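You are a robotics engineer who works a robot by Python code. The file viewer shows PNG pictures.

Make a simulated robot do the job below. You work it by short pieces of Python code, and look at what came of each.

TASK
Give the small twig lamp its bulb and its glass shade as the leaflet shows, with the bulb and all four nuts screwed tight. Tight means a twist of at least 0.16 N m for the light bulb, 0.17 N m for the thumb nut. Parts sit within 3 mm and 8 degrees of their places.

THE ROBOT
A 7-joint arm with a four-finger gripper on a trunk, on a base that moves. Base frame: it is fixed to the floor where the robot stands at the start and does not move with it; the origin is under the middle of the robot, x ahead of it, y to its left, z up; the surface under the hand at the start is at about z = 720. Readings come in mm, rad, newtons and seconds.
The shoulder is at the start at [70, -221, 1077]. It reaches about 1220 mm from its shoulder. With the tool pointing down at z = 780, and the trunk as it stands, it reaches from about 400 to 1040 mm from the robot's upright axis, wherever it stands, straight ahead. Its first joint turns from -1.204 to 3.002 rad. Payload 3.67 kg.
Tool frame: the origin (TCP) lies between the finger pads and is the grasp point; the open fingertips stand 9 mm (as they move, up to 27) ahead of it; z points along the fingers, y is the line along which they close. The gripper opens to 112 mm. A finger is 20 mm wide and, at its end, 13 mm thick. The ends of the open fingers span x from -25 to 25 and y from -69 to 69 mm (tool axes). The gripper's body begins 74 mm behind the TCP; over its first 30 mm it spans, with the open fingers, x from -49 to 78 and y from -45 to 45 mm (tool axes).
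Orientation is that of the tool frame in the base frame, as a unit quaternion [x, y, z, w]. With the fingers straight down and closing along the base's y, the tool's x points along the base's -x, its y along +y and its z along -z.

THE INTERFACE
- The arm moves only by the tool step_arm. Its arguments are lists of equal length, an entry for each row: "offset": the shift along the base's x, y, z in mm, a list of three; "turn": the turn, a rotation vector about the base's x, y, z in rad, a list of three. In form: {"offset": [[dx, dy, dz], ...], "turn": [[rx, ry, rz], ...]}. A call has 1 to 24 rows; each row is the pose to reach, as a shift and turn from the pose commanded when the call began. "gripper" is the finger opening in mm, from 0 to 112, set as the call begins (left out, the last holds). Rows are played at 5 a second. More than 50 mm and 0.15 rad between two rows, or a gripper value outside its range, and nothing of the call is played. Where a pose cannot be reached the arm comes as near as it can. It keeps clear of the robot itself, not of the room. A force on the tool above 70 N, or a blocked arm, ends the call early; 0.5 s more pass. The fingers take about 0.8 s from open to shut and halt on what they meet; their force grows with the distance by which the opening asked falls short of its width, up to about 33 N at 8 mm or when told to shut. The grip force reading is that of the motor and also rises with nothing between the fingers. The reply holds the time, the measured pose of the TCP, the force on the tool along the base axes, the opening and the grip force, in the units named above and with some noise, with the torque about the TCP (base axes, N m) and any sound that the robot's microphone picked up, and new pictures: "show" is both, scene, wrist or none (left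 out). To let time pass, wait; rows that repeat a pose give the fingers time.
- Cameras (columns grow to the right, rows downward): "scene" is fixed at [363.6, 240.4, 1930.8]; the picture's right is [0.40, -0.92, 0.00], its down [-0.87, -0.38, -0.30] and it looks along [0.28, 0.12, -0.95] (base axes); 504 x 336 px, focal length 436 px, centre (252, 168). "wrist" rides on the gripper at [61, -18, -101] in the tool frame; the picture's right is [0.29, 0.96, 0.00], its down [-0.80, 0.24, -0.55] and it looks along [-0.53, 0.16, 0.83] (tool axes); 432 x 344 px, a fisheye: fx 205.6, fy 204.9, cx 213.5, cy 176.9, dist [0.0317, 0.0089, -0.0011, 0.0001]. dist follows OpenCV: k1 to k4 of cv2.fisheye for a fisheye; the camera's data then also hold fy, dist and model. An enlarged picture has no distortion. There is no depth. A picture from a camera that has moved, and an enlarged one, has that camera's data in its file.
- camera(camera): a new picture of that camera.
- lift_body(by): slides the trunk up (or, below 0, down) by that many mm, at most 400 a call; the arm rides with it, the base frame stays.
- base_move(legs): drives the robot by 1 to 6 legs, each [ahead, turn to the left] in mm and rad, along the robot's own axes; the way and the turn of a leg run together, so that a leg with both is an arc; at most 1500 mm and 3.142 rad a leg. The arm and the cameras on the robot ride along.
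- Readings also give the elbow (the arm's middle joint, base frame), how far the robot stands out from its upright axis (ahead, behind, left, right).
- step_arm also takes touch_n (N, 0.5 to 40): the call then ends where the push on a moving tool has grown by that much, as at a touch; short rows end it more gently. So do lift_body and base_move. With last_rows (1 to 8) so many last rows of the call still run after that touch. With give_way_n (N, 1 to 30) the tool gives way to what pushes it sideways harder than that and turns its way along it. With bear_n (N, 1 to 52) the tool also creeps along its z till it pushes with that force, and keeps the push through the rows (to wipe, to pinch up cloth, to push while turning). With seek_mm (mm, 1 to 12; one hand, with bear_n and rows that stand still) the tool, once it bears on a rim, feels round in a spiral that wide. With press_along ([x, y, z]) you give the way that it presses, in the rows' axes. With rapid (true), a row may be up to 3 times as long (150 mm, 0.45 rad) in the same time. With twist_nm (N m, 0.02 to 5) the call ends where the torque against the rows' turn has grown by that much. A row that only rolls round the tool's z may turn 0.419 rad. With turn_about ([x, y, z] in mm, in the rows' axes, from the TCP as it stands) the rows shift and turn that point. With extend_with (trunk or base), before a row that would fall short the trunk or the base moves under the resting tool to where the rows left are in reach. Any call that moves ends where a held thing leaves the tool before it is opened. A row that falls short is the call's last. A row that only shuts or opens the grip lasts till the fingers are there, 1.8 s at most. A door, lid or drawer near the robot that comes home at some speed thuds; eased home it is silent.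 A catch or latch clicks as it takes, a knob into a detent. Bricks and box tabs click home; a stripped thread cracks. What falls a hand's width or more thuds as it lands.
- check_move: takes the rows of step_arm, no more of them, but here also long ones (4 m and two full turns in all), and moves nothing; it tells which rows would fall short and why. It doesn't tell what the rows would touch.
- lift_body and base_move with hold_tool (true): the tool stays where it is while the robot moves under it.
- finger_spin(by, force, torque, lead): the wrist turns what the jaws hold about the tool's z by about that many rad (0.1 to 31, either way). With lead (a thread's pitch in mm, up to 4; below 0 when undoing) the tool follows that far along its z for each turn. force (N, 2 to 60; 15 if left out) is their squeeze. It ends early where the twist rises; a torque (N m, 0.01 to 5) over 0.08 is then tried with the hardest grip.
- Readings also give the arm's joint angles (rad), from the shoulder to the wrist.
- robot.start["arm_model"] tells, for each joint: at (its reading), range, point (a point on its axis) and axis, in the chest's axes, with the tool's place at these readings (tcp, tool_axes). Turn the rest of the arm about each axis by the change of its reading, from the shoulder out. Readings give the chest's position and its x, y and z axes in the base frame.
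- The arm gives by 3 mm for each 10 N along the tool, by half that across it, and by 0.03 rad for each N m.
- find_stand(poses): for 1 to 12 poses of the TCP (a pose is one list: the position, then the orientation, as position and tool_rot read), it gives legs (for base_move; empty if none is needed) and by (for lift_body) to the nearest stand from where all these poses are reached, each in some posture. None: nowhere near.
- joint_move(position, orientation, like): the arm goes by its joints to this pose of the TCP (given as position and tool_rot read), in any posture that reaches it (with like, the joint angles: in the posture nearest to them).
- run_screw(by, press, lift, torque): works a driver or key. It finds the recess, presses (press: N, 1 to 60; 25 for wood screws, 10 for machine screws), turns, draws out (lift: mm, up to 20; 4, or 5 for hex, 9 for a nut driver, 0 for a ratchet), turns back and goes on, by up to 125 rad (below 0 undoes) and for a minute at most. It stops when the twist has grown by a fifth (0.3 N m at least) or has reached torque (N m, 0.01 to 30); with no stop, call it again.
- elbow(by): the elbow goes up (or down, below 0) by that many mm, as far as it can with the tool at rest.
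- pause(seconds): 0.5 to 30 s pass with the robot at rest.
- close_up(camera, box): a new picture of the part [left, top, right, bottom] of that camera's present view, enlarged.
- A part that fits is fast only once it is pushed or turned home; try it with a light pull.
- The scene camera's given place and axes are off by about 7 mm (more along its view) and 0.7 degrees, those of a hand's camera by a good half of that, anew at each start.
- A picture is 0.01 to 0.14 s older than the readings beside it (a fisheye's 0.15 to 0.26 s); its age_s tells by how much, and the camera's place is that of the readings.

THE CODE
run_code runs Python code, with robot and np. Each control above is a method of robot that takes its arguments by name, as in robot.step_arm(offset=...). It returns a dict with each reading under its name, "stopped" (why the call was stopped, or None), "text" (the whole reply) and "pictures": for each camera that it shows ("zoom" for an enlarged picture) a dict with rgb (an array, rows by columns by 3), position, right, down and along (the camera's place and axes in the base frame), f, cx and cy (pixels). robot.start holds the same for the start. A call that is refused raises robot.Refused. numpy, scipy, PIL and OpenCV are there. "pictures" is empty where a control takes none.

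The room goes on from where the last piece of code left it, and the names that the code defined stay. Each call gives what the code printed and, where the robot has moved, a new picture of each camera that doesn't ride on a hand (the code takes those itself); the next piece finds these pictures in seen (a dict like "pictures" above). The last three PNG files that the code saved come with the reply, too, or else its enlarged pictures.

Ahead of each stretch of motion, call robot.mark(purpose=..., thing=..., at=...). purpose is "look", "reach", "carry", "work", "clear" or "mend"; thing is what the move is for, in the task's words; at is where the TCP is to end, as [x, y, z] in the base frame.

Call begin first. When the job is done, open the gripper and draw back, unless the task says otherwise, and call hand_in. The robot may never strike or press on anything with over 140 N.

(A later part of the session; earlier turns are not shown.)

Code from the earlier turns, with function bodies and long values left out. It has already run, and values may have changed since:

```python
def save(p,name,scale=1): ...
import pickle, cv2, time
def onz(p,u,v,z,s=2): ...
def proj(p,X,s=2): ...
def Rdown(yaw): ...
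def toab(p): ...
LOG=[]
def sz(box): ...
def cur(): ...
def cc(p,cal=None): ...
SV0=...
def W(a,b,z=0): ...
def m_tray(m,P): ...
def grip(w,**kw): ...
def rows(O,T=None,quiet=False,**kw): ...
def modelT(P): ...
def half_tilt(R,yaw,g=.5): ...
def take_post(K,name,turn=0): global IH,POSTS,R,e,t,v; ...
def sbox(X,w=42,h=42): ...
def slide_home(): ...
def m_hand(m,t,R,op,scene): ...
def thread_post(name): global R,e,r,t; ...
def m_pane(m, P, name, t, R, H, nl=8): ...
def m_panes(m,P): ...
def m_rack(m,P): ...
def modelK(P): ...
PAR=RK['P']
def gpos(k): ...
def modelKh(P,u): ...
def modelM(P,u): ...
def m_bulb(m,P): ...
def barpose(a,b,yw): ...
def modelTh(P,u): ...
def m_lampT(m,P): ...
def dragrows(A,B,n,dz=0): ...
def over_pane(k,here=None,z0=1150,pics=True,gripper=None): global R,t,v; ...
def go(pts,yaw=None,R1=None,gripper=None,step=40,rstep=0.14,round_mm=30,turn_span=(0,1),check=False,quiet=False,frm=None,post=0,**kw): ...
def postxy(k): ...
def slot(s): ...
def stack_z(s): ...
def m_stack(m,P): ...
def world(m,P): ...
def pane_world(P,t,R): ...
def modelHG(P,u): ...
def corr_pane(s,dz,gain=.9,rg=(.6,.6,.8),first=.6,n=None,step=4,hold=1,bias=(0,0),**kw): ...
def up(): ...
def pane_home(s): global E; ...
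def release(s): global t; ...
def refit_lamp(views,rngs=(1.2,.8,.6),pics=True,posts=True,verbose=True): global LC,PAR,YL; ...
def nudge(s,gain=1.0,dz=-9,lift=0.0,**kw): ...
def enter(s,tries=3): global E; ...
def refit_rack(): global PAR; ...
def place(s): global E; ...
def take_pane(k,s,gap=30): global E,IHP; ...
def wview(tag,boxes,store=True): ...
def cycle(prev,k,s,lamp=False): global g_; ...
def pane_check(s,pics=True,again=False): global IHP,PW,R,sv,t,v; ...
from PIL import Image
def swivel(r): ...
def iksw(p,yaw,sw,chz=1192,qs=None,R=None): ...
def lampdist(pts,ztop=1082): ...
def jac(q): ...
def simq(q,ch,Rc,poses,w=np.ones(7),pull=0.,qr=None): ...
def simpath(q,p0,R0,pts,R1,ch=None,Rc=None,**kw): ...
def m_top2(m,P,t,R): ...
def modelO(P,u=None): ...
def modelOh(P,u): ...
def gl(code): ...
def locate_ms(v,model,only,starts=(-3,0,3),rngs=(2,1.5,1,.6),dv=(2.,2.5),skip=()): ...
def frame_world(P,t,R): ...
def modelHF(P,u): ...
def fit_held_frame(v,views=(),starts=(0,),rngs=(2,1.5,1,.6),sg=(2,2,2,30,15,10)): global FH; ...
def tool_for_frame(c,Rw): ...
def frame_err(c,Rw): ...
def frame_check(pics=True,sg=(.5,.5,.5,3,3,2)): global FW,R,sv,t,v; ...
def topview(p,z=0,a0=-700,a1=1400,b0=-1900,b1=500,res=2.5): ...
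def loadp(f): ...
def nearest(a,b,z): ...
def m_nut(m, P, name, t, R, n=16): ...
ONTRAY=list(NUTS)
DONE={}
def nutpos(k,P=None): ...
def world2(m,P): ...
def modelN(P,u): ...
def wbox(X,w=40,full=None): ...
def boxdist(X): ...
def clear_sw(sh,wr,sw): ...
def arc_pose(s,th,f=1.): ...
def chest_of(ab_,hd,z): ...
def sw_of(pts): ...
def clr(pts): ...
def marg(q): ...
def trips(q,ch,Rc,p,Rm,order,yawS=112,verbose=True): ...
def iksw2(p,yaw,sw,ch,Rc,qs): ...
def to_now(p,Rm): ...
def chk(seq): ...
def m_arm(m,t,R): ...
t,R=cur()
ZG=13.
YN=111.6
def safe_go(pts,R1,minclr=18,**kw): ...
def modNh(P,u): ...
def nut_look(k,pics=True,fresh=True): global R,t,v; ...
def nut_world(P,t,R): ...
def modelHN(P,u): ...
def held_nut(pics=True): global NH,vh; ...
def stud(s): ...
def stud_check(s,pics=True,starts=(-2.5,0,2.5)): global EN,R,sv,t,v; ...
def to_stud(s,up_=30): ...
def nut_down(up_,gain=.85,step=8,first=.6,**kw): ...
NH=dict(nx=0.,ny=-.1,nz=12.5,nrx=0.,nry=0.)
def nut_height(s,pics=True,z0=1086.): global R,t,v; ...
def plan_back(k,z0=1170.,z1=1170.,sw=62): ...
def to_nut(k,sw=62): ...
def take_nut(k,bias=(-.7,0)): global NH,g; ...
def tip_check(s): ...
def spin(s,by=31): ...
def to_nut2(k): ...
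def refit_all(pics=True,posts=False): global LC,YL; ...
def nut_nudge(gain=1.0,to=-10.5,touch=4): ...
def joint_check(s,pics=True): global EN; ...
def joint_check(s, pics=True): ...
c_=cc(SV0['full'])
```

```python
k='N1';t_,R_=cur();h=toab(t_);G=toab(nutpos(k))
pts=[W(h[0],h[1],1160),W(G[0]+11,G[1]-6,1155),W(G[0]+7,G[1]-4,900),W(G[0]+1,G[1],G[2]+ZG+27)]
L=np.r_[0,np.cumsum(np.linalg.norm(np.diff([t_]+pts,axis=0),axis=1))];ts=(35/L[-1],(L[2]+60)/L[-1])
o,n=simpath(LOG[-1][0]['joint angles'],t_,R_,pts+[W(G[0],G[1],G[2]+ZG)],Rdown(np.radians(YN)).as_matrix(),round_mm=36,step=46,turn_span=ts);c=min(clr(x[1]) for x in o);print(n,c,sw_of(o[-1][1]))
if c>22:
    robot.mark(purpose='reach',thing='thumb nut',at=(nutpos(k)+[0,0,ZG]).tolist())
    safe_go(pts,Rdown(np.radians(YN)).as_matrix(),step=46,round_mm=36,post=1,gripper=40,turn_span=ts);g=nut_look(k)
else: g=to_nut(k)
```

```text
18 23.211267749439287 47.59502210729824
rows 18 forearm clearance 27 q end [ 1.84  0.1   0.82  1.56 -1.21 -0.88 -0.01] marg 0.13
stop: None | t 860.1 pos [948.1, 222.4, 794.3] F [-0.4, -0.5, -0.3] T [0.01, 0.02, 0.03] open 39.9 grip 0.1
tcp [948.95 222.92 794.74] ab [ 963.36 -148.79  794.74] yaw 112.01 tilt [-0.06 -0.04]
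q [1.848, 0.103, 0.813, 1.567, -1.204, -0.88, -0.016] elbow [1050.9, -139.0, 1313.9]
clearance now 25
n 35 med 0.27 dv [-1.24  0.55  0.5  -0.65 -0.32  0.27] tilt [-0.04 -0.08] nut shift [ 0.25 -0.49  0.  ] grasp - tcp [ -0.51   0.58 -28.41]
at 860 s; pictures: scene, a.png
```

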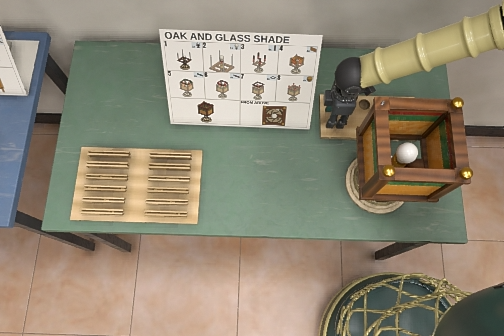

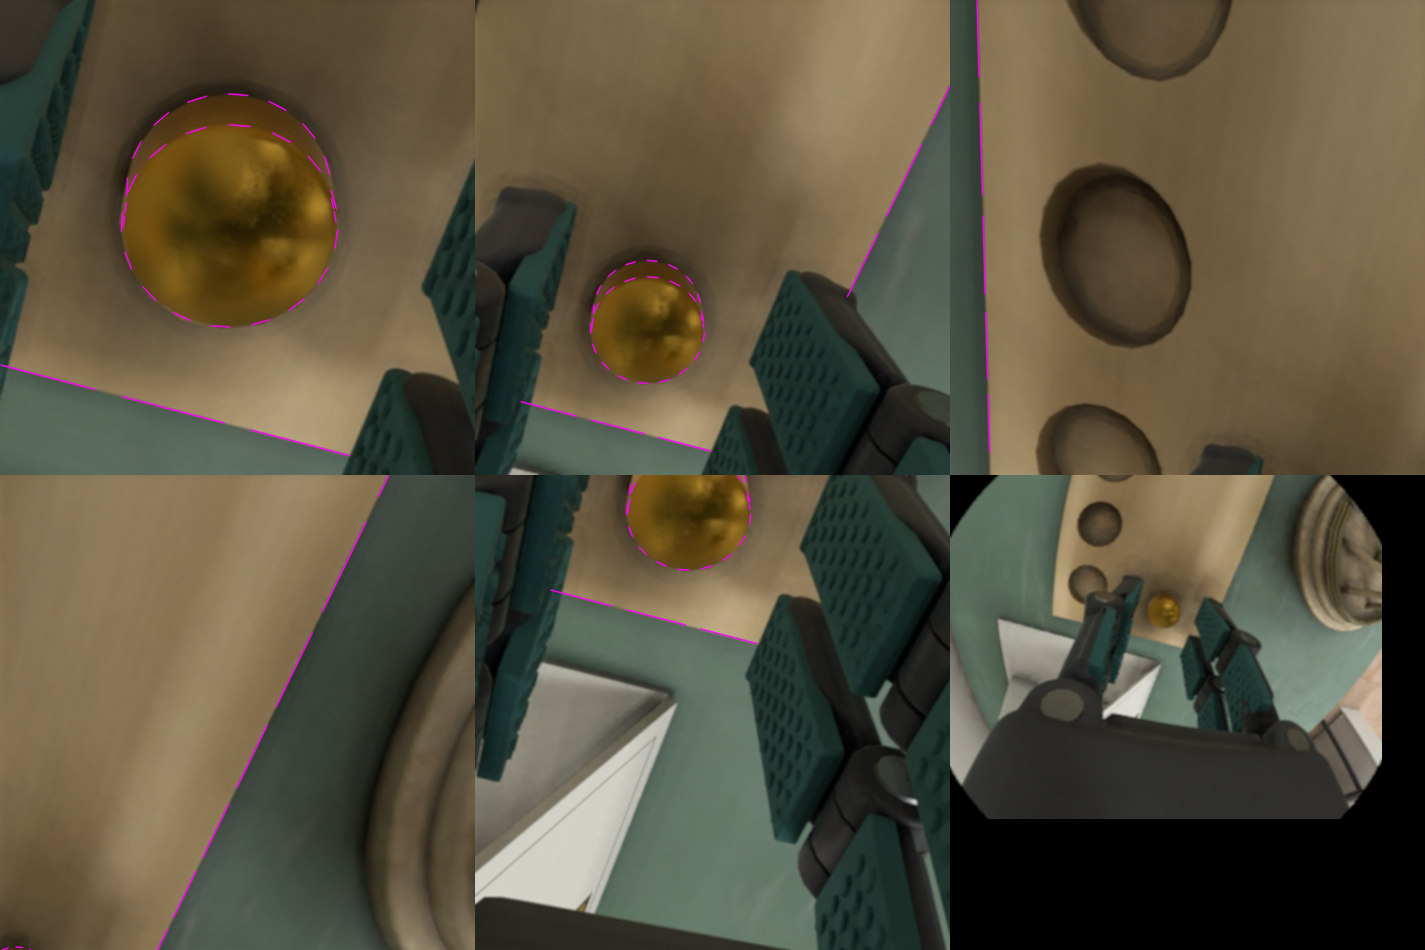

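```python
take_nut('N1',bias=(0,0))
```

```text
stop: stopped in row 6: the force on the tool changed by as much as was asked; the commanded pose now lies on the row's line, as far along as the tool got | t 862.2 pos [949.4, 224.0, 765.4] F [-0.1, 0.1, 0.0] T [-0.02, 0.01, -0.03] open 34.2 grip 0.0
["stopped in row 6: the force on the tool changed by as much as was asked; the commanded pose now lies on the row's line, as far along as the tool got"]
Traceback (most recent call last):
  File "code180", line 1, in <module>
    take_nut('N1',bias=(0,0))
    ~~~~~~~~^^^^^^^^^^^^^^^^^
  File "code157", line 4, in take_nut
    r=rows([d*[.45,.45,.25],d*[.85,.85,.55],d*[1,1,.8],d*[1,1,.95],d,d],quiet=True,touch_n=4,gripper=34);assert r['stopped'] is None
                                                                                                                ^^^^^^^^^^^^^^^^^^^^
AssertionError
at 862 s; pictures: scene
```

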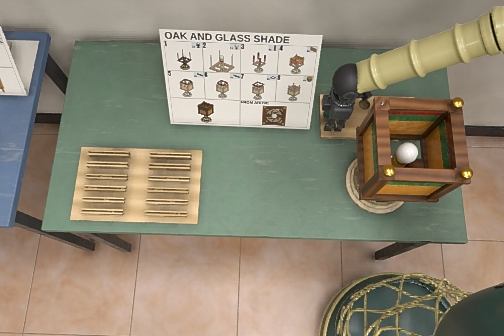

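```python
g=nut_look('N1');save(sz(sbox(nutpos('N1')+[0,0,40],70,56)),'b.png',2)
```

```text
n 25 med 0.38 dv [-0.39  0.8   0.13  0.11 -0.29 -0.59] tilt [-0.05  0.06] nut shift [-0.2   0.17  0.  ] grasp - tcp [-1.35 -0.56  1.54]
at 862 s; pictures: a.png, b.png
```

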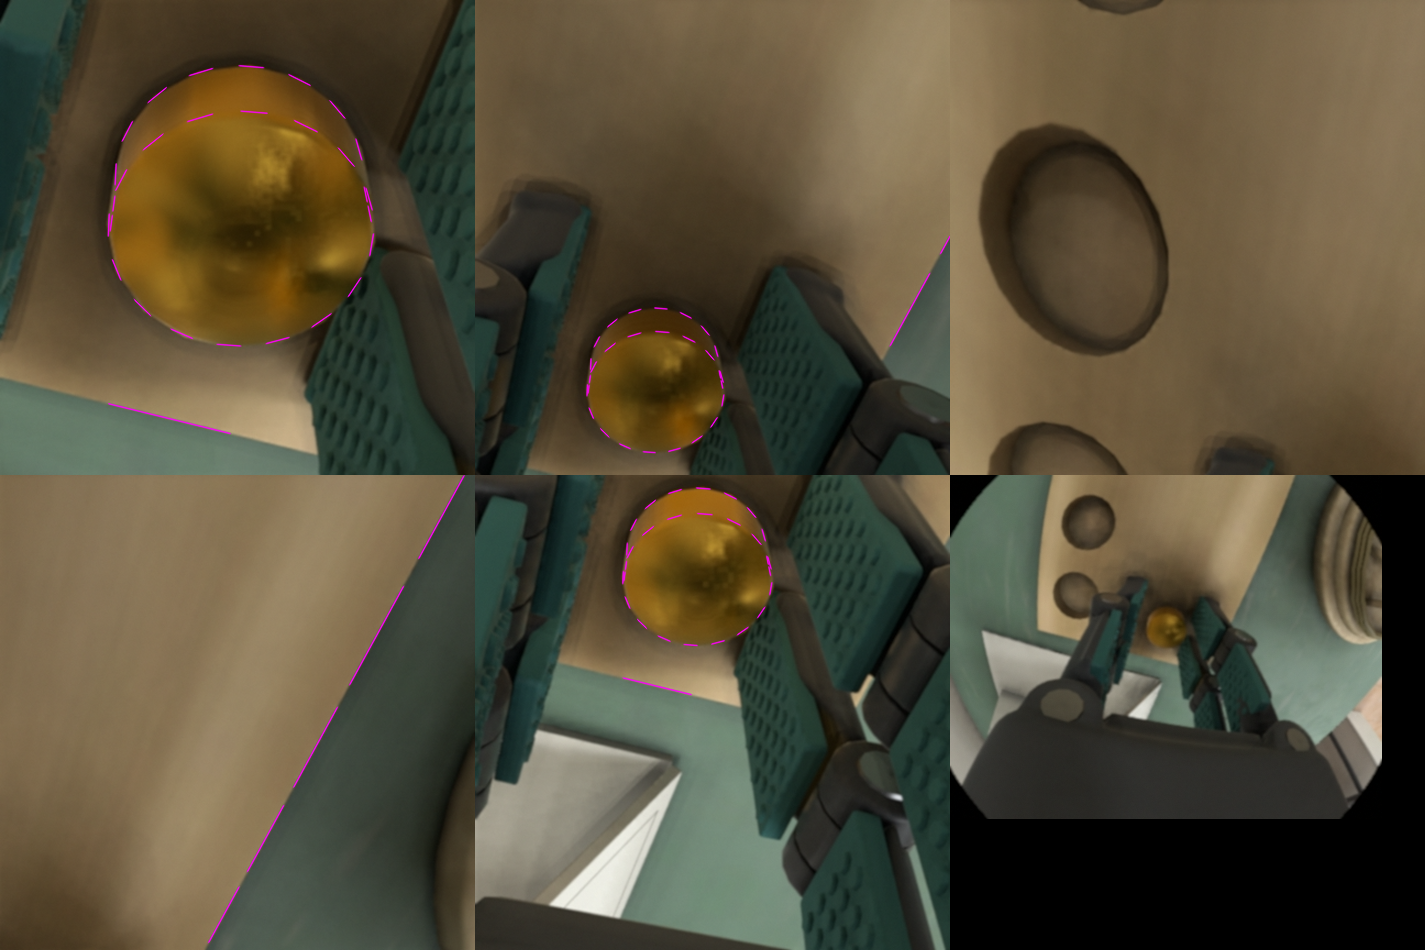

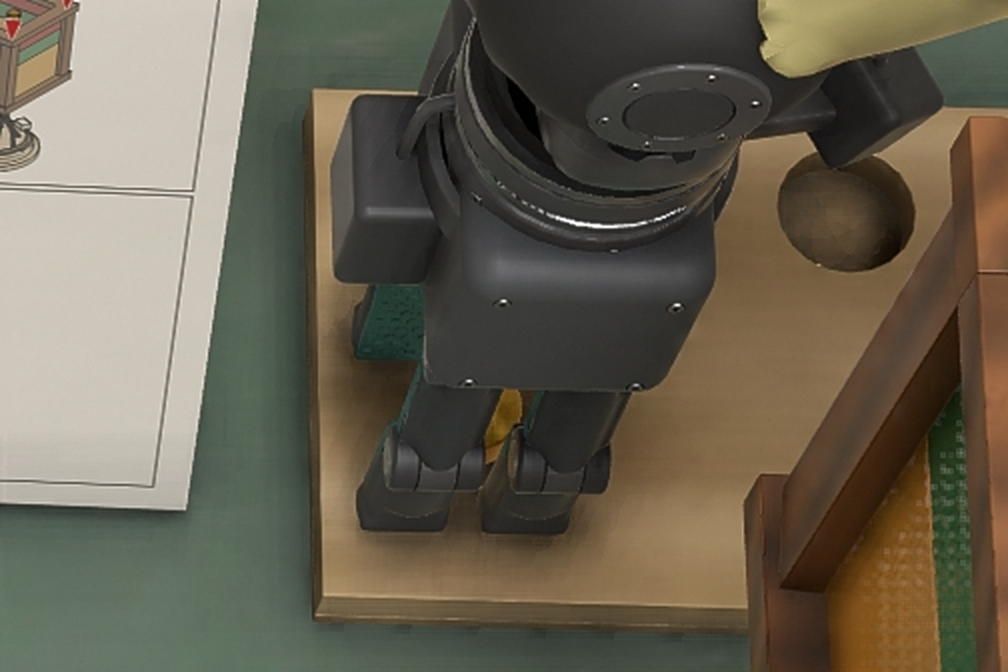

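```python
La0=[PAR[k] for k in('La','Lb','Lyaw')];refit_all(pics=False);print(np.array([PAR[k] for k in('La','Lb','Lyaw')])-La0)
op=LOG[-1][0]['opening'];print(toab(t),op)
p=sz(sbox(t+R@[-10,0,25],30,30));q_=cc(p);im=cv2.resize(p['rgb'].astype(np.uint8),None,fx=3,fy=3,interpolation=cv2.INTER_CUBIC)
def ln(a,b,col):
    A=proj(q_,t+R@np.array(a,float),3);B=proj(q_,t+R@np.array(b,float),3);cv2.line(im,tuple(((A-.5)*16).astype(int)),tuple(((B-.5)*16).astype(int)),col,1,cv2.LINE_AA,4)
for z,col in[(24,(0,255,255)),(27,(255,0,255)),(30,(255,255,0))]:
    ln((-30,-op/2,z),(-14,-op/2,z),col);ln((-30,op/2+13,z),(-18,op/2+13,z),col);ln((18,op/2+13,z),(30,op/2+13,z),col)
m_=M();m_tray(m_,PAR);m_.done();X=m_.C
for a,b in zip(proj(q_,X-m_.T*m_.h[:,None]*.8,3),proj(q_,X+m_.T*m_.h[:,None]*.8,3)): cv2.line(im,tuple(((a-.5)*16).astype(int)),tuple(((b-.5)*16).astype(int)),(255,0,255),1,cv2.LINE_AA,4)
Image.fromarray(im).save('a.png')
for x in LOG:
    if 'strokes' in x[0]['text'] and x[0]['clock']>500: print(x[0]['clock'],x[0]['position'],x[0]['opening'],[l for l in x[0]['text'].split('\n') if 'force' in l and 'grasp' not in l])
```

```text
n [185] med [0.25]
Fa=0.15(0.09), Fb=-0.11(0.09), Fy=-5.16(1.20), La=782.74(0.07), Lb=-273.45(0.08), Lyaw=-8.62(0.78)
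[ 0.01  0.03 -0.57]
[ 963.04 -146.58  765.25] 34.2
574.7 [933.9, -3.7, 1097.7] 52.4 ['ft_force: [-0.3, -0.6, -1.0]', 'mean force: [0.18, 0.31, -0.23]']
598.4 [933.3, -6.3, 1096.6] 32.2 ['ft_force: [0.3, -0.1, 0.1]', 'mean force: [-0.15, 0.17, 0.46]']
685.7 [725.0, 83.5, 1097.3] 32.4 ['ft_force: [-0.3, 0.0, 0.4]', 'mean force: [-0.23, -0.28, 0.17]']
697.5 [725.1, 83.1, 1097.2] 32.4 ['ft_force: [0.5, 0.1, 1.6]', 'mean force: [-0.45, -0.03, 0.73]']
776.9 [783.8, -64.4, 1098.1] 53.3 ['ft_force: [0.2, -0.2, -0.1]', 'mean force: [0.21, -0.5, -0.19]']
838.9 [782.2, -66.2, 1098.9] 32.9 ['ft_force: [0.1, 0.6, -0.6]', 'mean force: [0.7, 0.24, -0.55]']
856.0 [783.6, -64.3, 1097.6] 33.3 ['ft_force: [-0.1, 0.9, -0.7]', 'mean force: [-0.18, -0.48, -0.16]']
at 862 s; pictures: a.png
```

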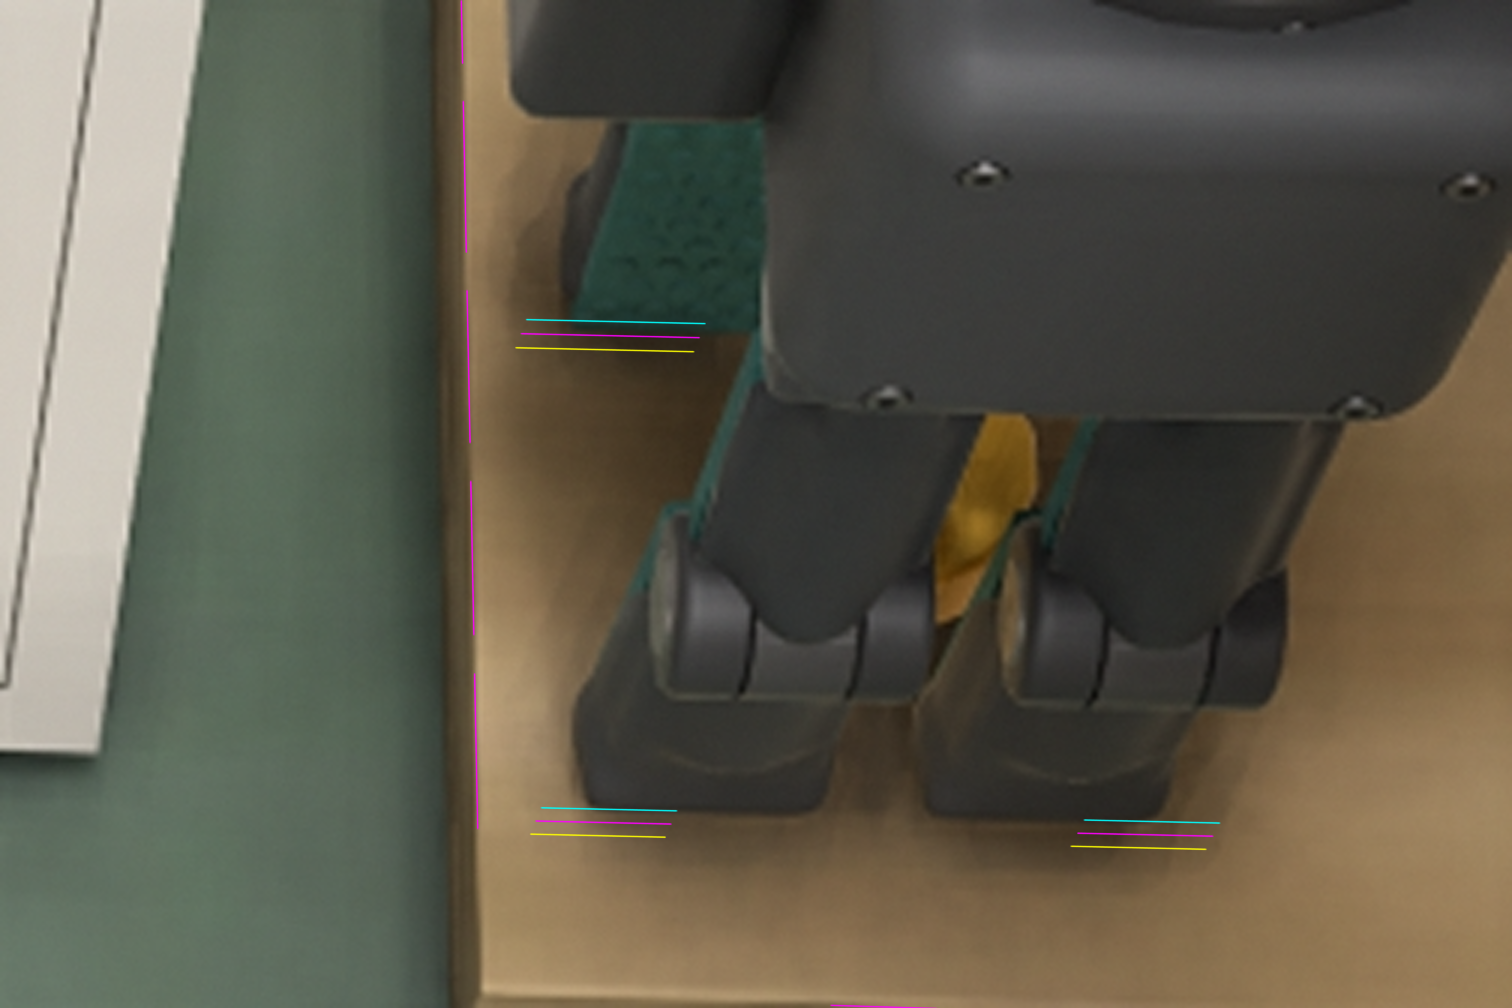

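```python
k='N1';d=(g-t)*[.8,.8,1]+[0,0,.5];r=rows([d,d],quiet=True,gripper=30.5);g=nut_look(k,pics=False)
assert np.linalg.norm((g-t)[:2])<1.6
dz=(g-t)[2];r=grip(0,quiet=True);assert 20<r['opening']<24
ONTRAY.remove(k);held_nut();print('expected nz',ZG-dz);NH=dict(nx=0.,ny=-.1,nz=float(np.clip(.5*(NH['nz']+ZG-dz),11.5,15.5)),nrx=0.,nry=0.);print(NH)
```

```text
stop: None | t 862.7 pos [947.8, 222.6, 768.2] F [0.0, 0.1, -0.1] T [0.02, 0.0, 0.01] open 30.2 grip 0.1
n 25 med 0.3 dv [-0.78  0.7  -0.83 -0.18  0.11  0.06] tilt [-0.05 -0.08] nut shift [0.1  0.14 0.  ] grasp - tcp [-0.63  0.52  0.03]
stop: None | t 863.3 pos [947.5, 222.8, 768.6] F [-0.6, 0.6, 0.5] T [-0.03, 0.01, -0.02] open 21.5 grip 32.3
['mean force: [-0.26, -0.07, 0.51]']
n [23] med [0.48]
nx=0.01(0.12), ny=-0.16(0.07), nz=13.83(0.26), nrx=5.72(10.34), nry=-25.13(7.31)
expected nz 12.969201844615782
{'nx': 0.0, 'ny': -0.1, 'nz': 13.400206314287182, 'nrx': 0.0, 'nry': 0.0}
at 863 s; pictures: scene, b.png
```

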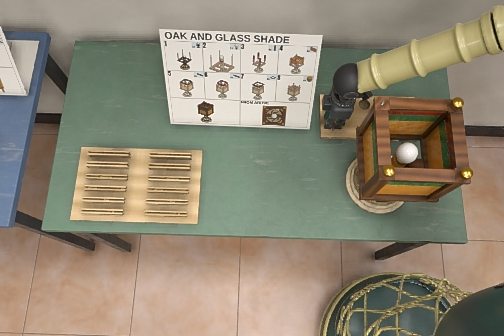

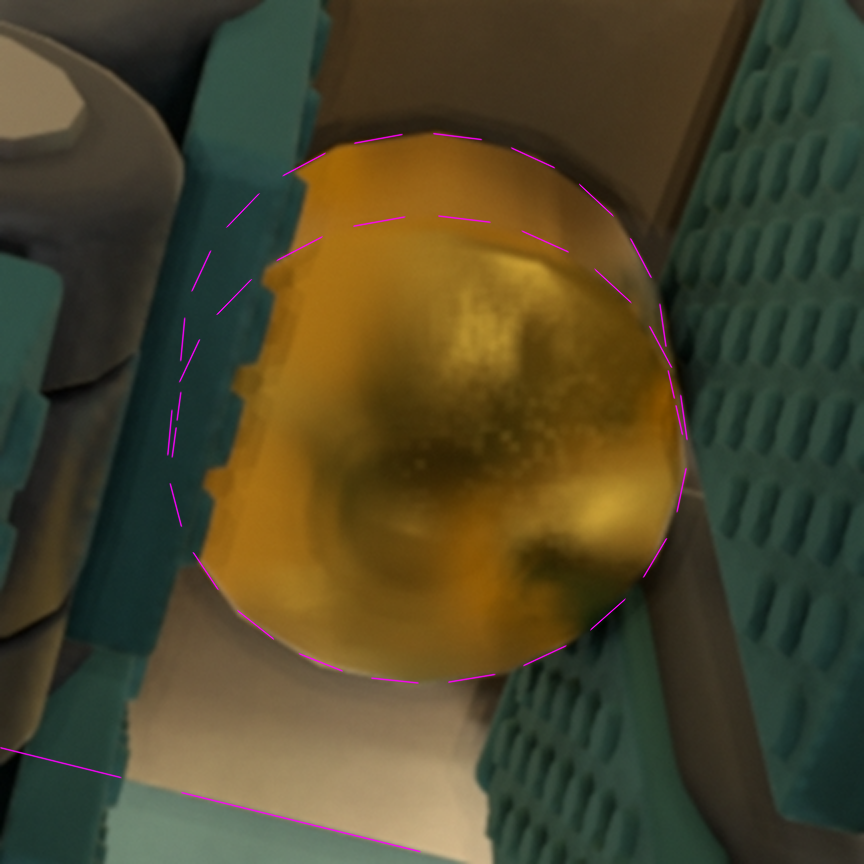

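```python
to_stud('BL');dt=tip_check('BL');print(toab(dt))
```

```text
rows 13 forearm clearance 28 q end [ 2.3   0.29  1.06  1.86 -0.93 -1.19  0.02] marg 0.51
stop: None | t 866.5 pos [875.8, 142.3, 1141.2] F [-0.5, -0.5, 0.5] T [0.02, -0.04, -0.04] open 21.5 grip 32.9
tcp [ 874.82  143.63 1141.61] ab [ 864.93 -194.54 1141.61] yaw 111.62 tilt [ 0.02 -0.25]
q [2.299, 0.286, 1.056, 1.854, -0.93, -1.192, 0.024] elbow [1026.1, -285.6, 1522.9]
clearance now 229
n 147 score 113.1 dv [ 0.15  0.98 -0.33 -1.67 -2.9  -1.4 ] tilt [ 0.18 -0.34] >>> nut foot - stud tip (a,b,z) [ 2.44  0.01 30.9 ]
n [13] med [0.37]
x=0.07(0.05), y=0.01(0.05), r=1.99(0.03)
[0.07 0.01 0.  ]
at 867 s; pictures: scene, a.png, b.png
```

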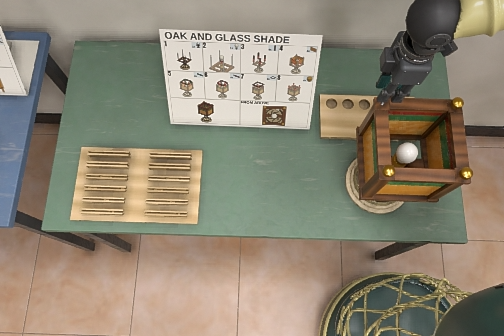

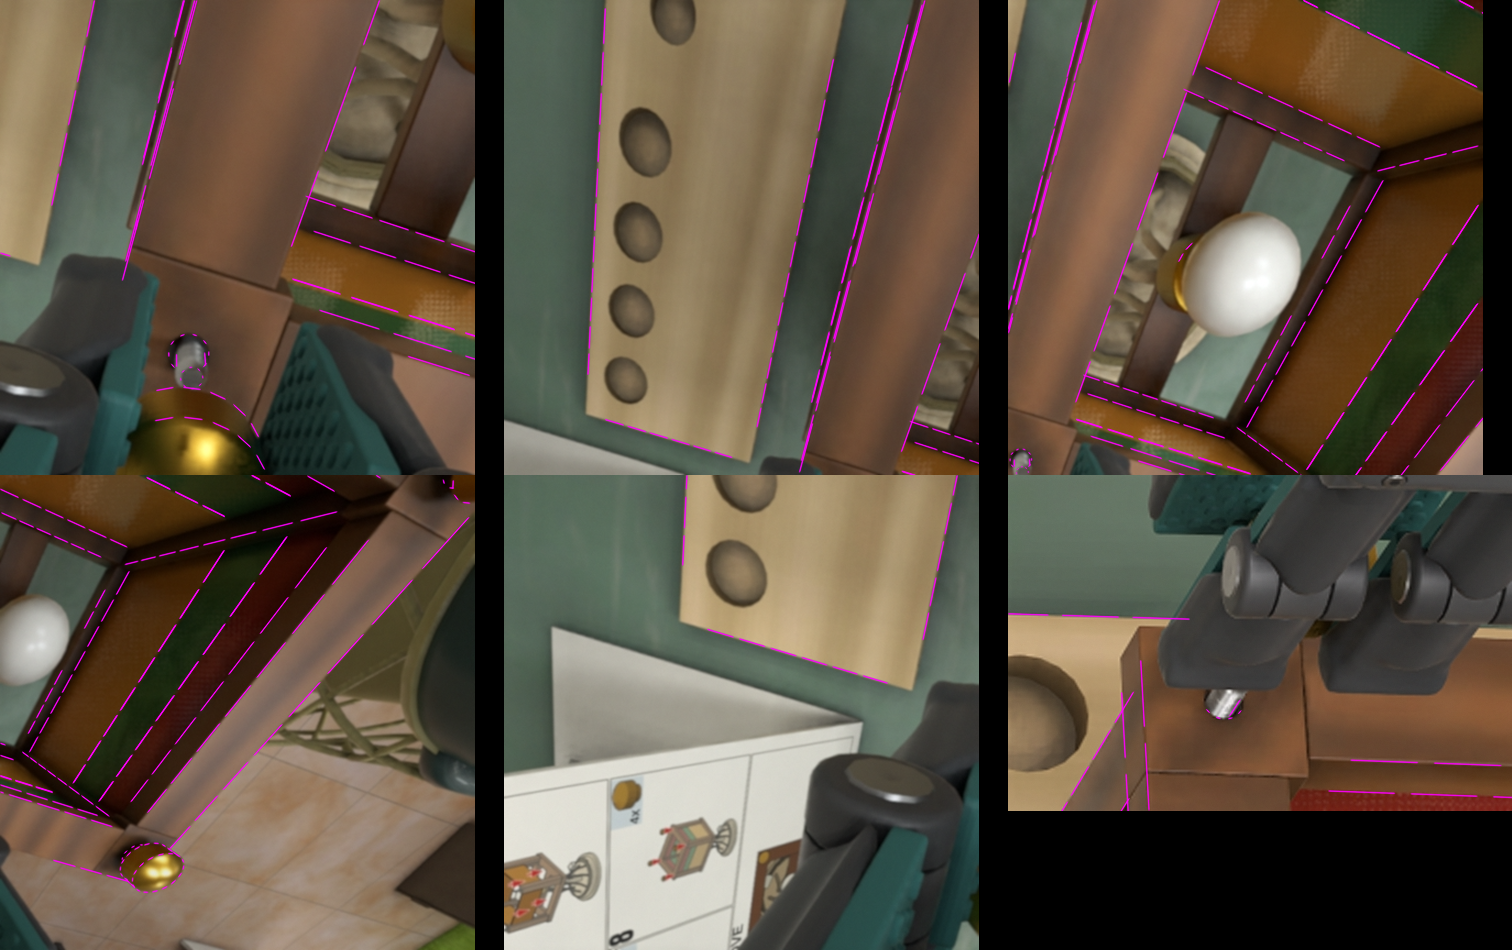

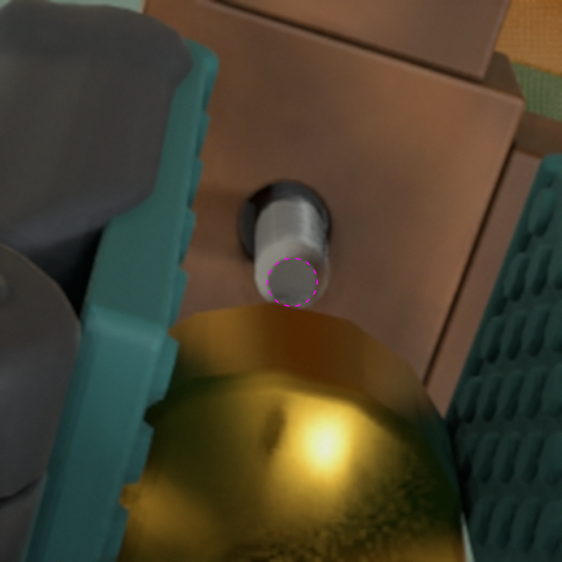

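```python
EN=EN+W(.3,-.5,0);nut_down(4.5,gain=1.0);stud_check('BL')
```

```text
stop: None | t 868.0 pos [871.0, 142.6, 1112.4] F [-0.4, 0.7, -0.2] T [0.02, 0.03, -0.04] open 21.5 grip 33.0
n 120 score 92.2 dv [-0.45 -0.11 -0.82 -0.46 -0.64 -1.17] tilt [ 0.16 -0.21] >>> nut foot - stud tip (a,b,z) [-2.14  0.35  3.24]
at 868 s; pictures: scene, a.png
```

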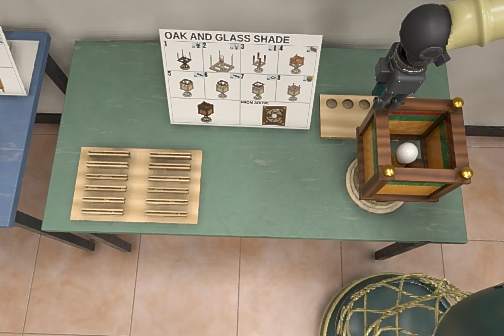

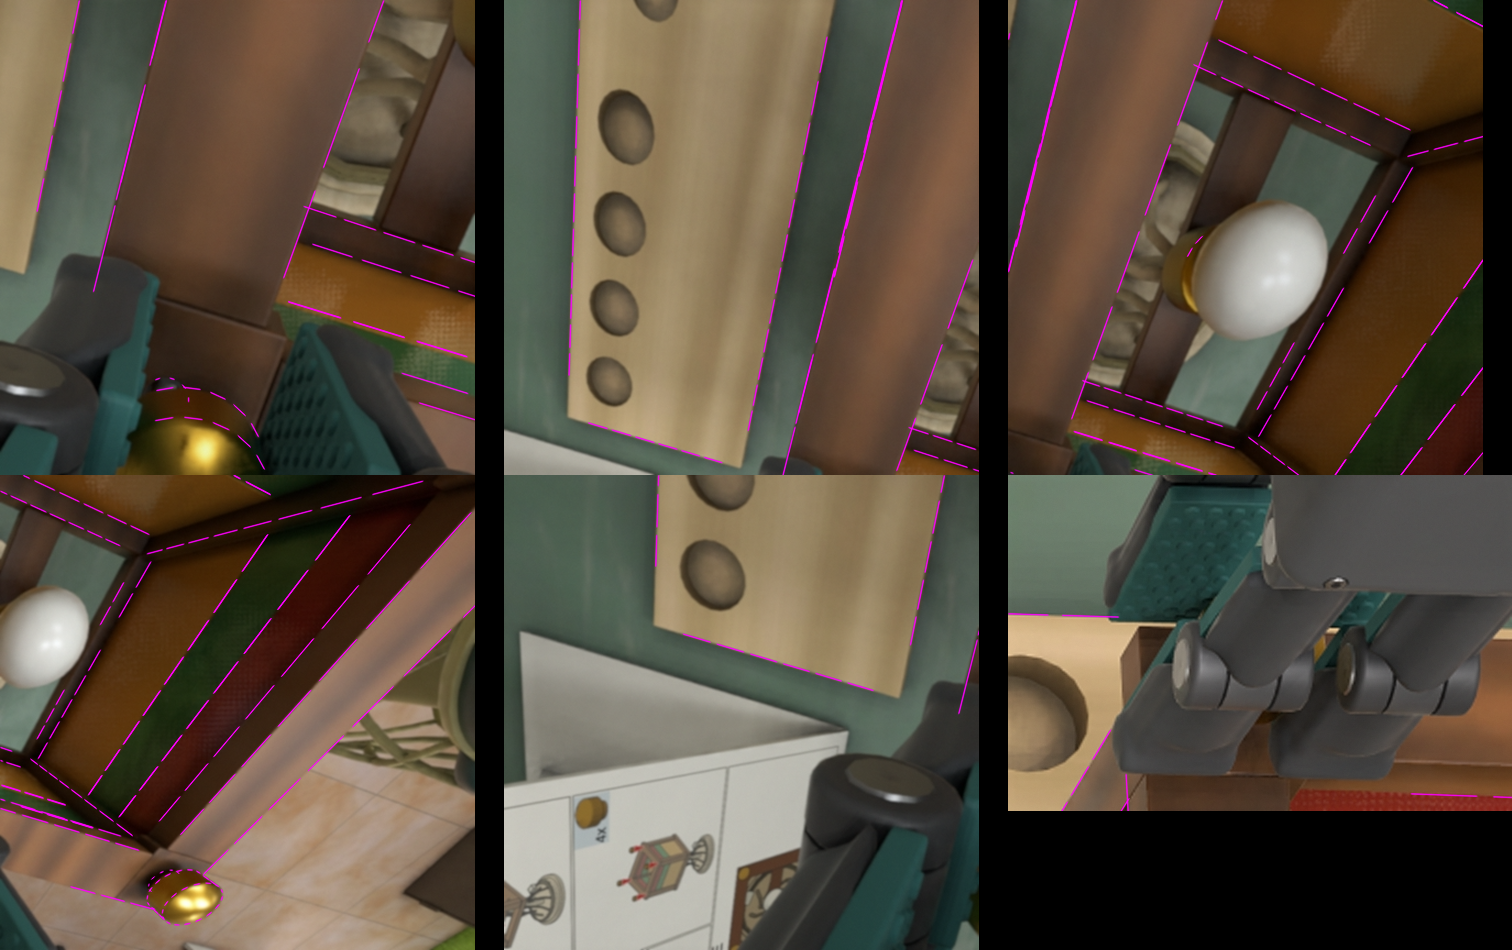

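```python
nut_down(1.5,gain=.6,first=.5,touch_n=3);stud_check('BL')
```

```text
stop: None | t 868.8 pos [872.6, 143.6, 1111.1] F [0.1, -1.5, -0.6] T [0.02, -0.02, 0.02] open 21.5 grip 33.0
n 126 score 95.8 dv [-1.27 -1.1  -0.52 -1.84 -0.31 -2.07] tilt [ 0.2  -0.28] >>> nut foot - stud tip (a,b,z) [-0.77  1.38  1.05]
at 869 s; pictures: scene, a.png
```

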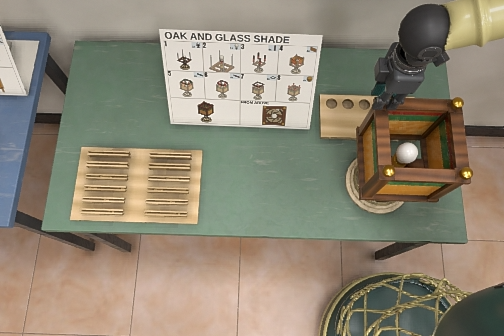

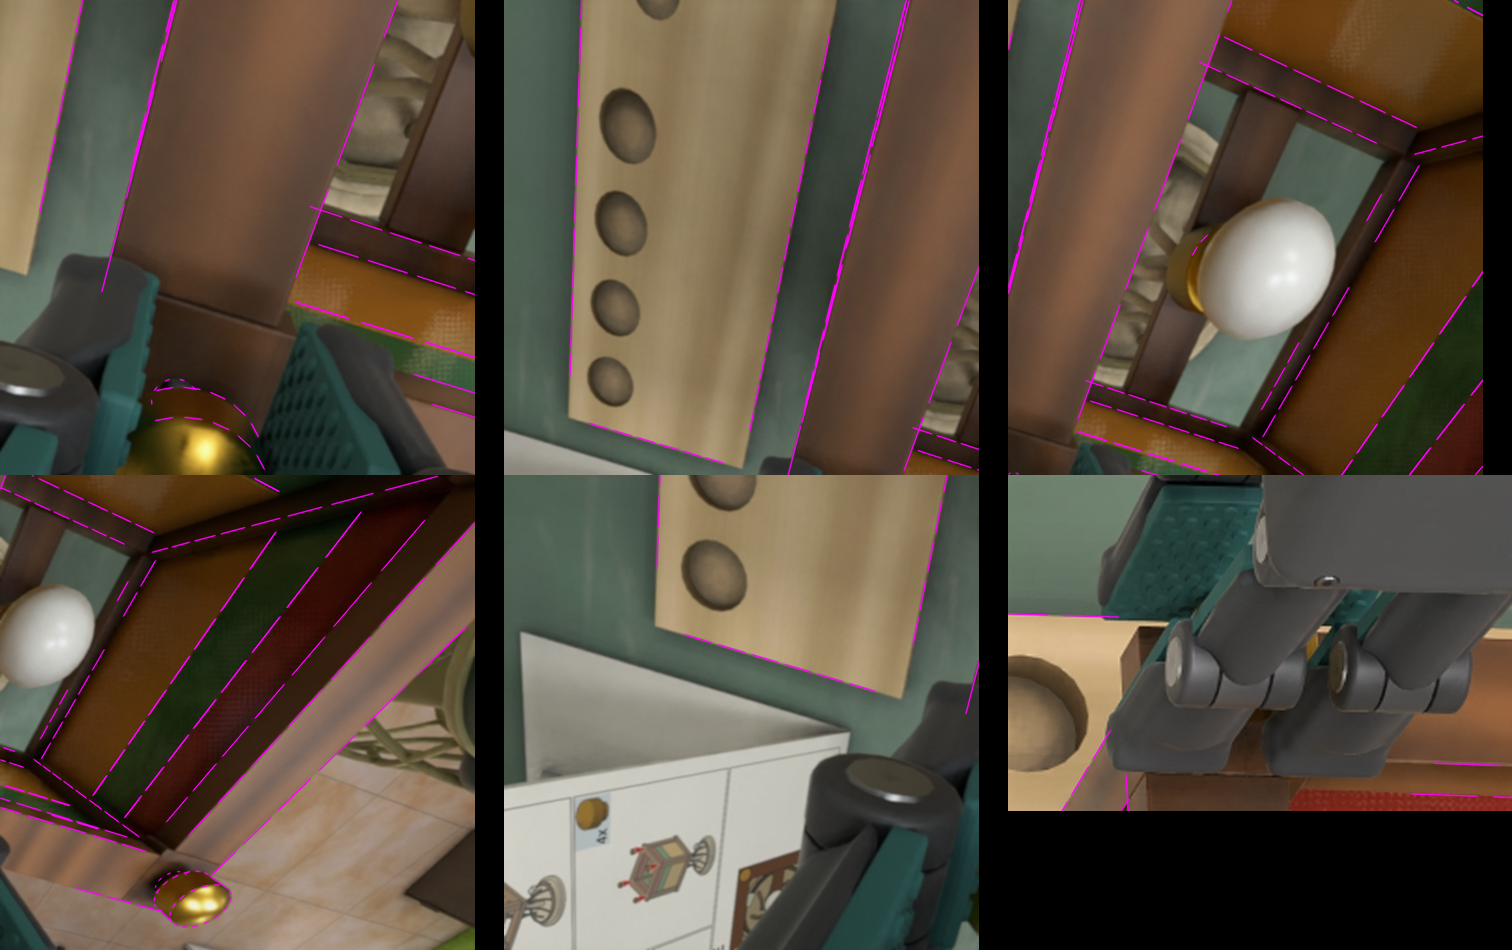

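```python
d=-EN*[.8,.8,0]
r=rows([d*.7,d]+[d+[0,0,-1.3*(i+1)] for i in range(9)],quiet=True,touch_n=4);stud_check('BL')
```

```text
stop: stopped in row 9: the force on the tool changed by as much as was asked; the commanded pose now lies on the row's line, as far along as the tool got | t 871.1 pos [874.1, 141.8, 1102.7] F [3.0, 1.8, -2.6] T [0.01, 0.0, -0.03] open 21.5 grip 32.5
["stopped in row 9: the force on the tool changed by as much as was asked; the commanded pose now lies on the row's line, as far along as the tool got"]
n 117 score 90.5 dv [-0.8  -0.02  0.18  0.49 -1.63  0.53] tilt [ 0.22 -0.27] >>> nut foot - stud tip (a,b,z) [-0.17 -0.7  -7.26]
at 871 s; pictures: scene, a.png
```

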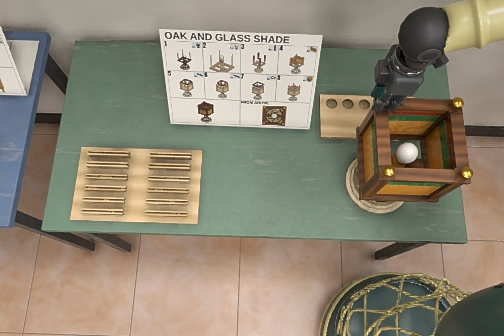

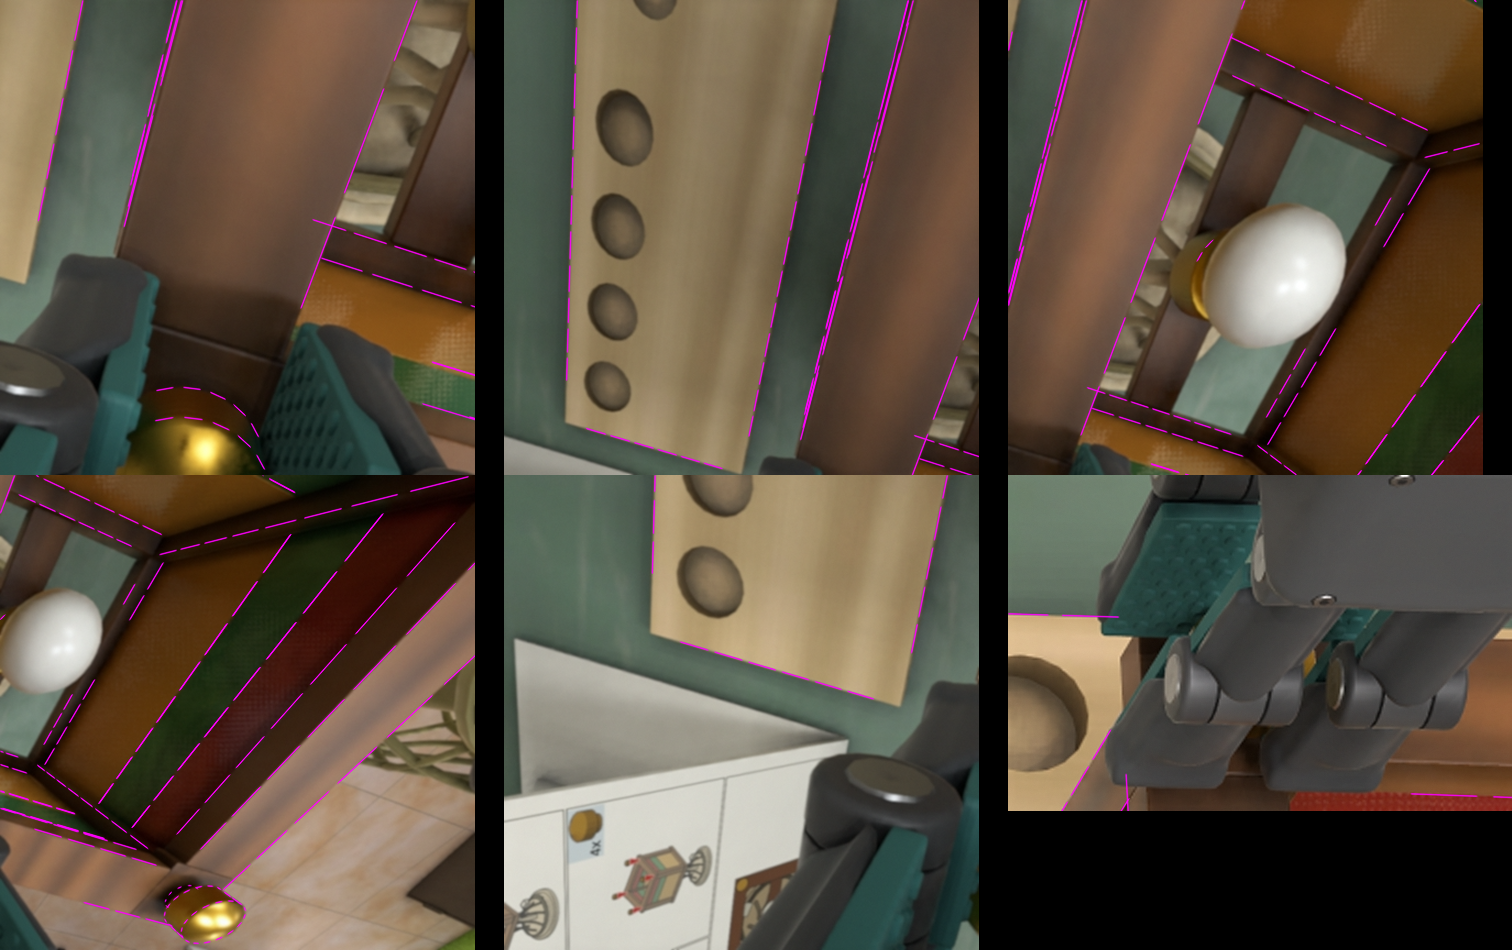

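```python
r=spin('BL')
```

```text
stop: None | t 940.8 pos [873.3, 142.5, 1097.6] F [-0.1, 0.3, 0.3] T [-0.08, 0.03, 0.02] open 32.6 grip 0.1
['fingers rolled: 18.239', 'strokes: 7'] [2.107, 0.346, 1.21, 1.885, -1.134, -1.292, -0.45] [1076.2, -272.4, 1441.3]
tcp [ 874.01  143.85 1097.63] ab [ 864.26 -194.03 1097.63] yaw 146.23 tilt [ 0.61 -0.17]
loc 87.8 [-0.38 -1.25  0.11  1.03 -0.51 -0.84] tcp - stud [ 0.15 -0.78 19.01] tilt [ 0.64 -0.11]
n [24, 0] med [0.58, None]
cz=1085.86(0.23), ca=0.09(0.08), cb=-0.41(0.08)
gap under the nut 0.29
at 941 s; pictures: scene, a.png
```

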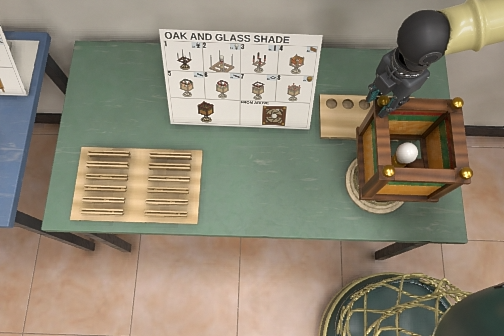

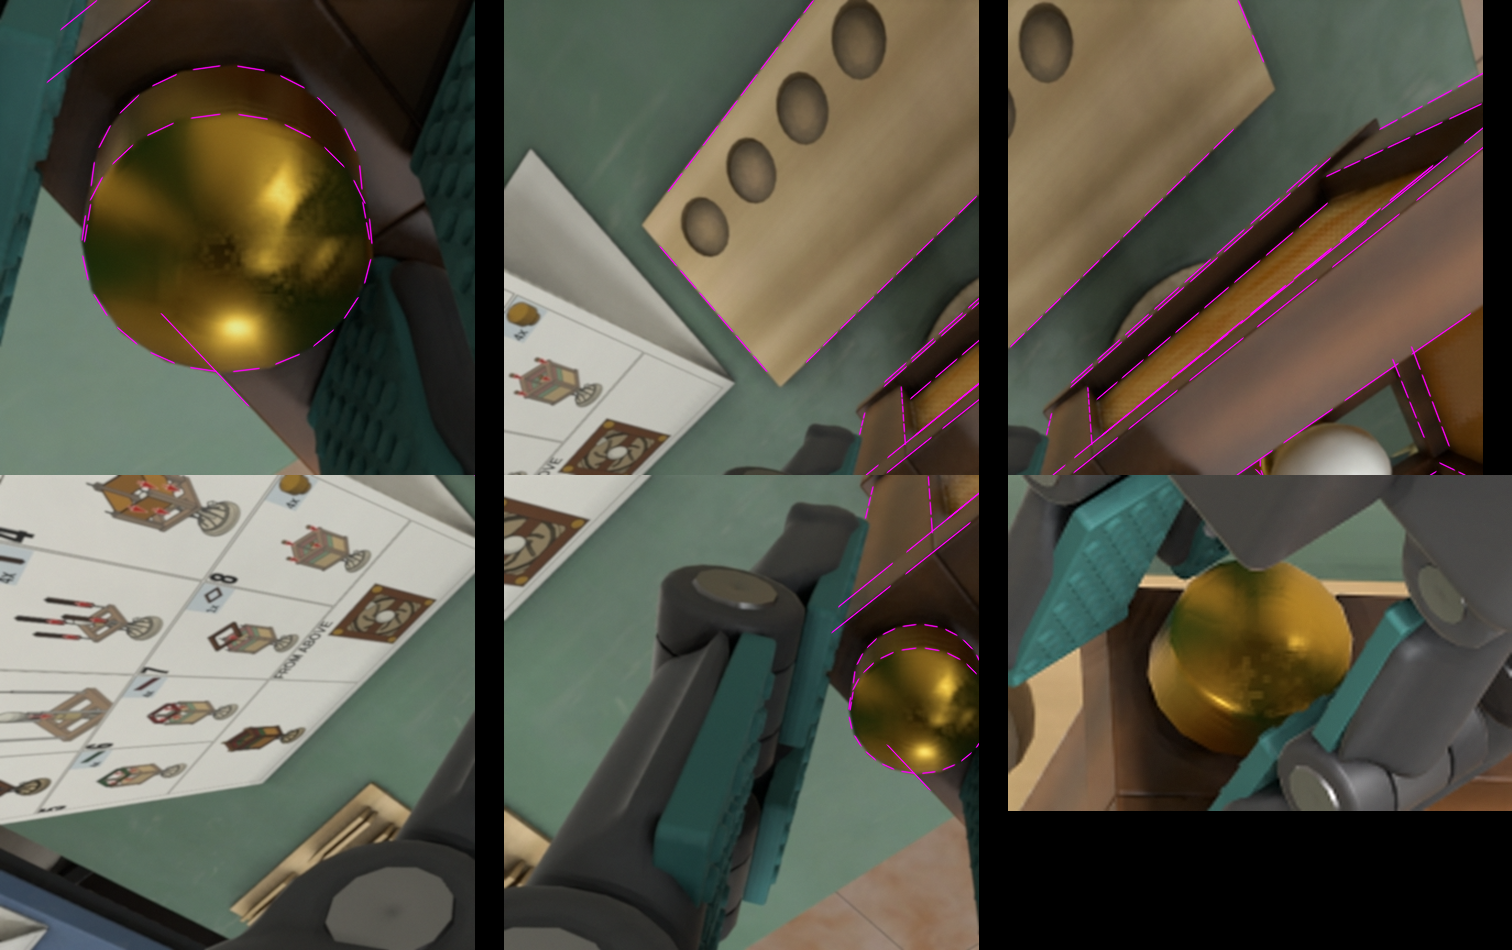

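```python
r=spin('BL',by=4)
```

```text
stop: the twist at the wrist rose to the torque asked for | t 952.8 pos [873.5, 142.5, 1097.6] F [-0.4, -0.7, 1.0] T [0.0, 0.03, -0.03] open 32.1 grip 0.1
['fingers rolled: 0.733', 'strokes: 2', 'stopped: the twist at the wrist rose to the torque asked for'] [2.201, 0.305, 1.101, 1.883, -1.047, -1.203, -0.222] [1048.7, -274.0, 1479.1]
tcp [ 874.07  141.8  1096.86] ab [ 863.54 -195.95 1096.86] yaw 130.18 tilt [ 0.51 -0.35]
loc 93.9 [-0.71  0.79  0.88  0.45 -2.31 -1.56] tcp - stud [ 0.09 -0.79 18.91] tilt [ 0.64 -0.32]
n [23, 0] med [0.6, None]
cz=1085.71(0.24), ca=-0.12(0.06), cb=-0.39(0.09)
gap under the nut 0.15
at 953 s; pictures: scene, a.png
```

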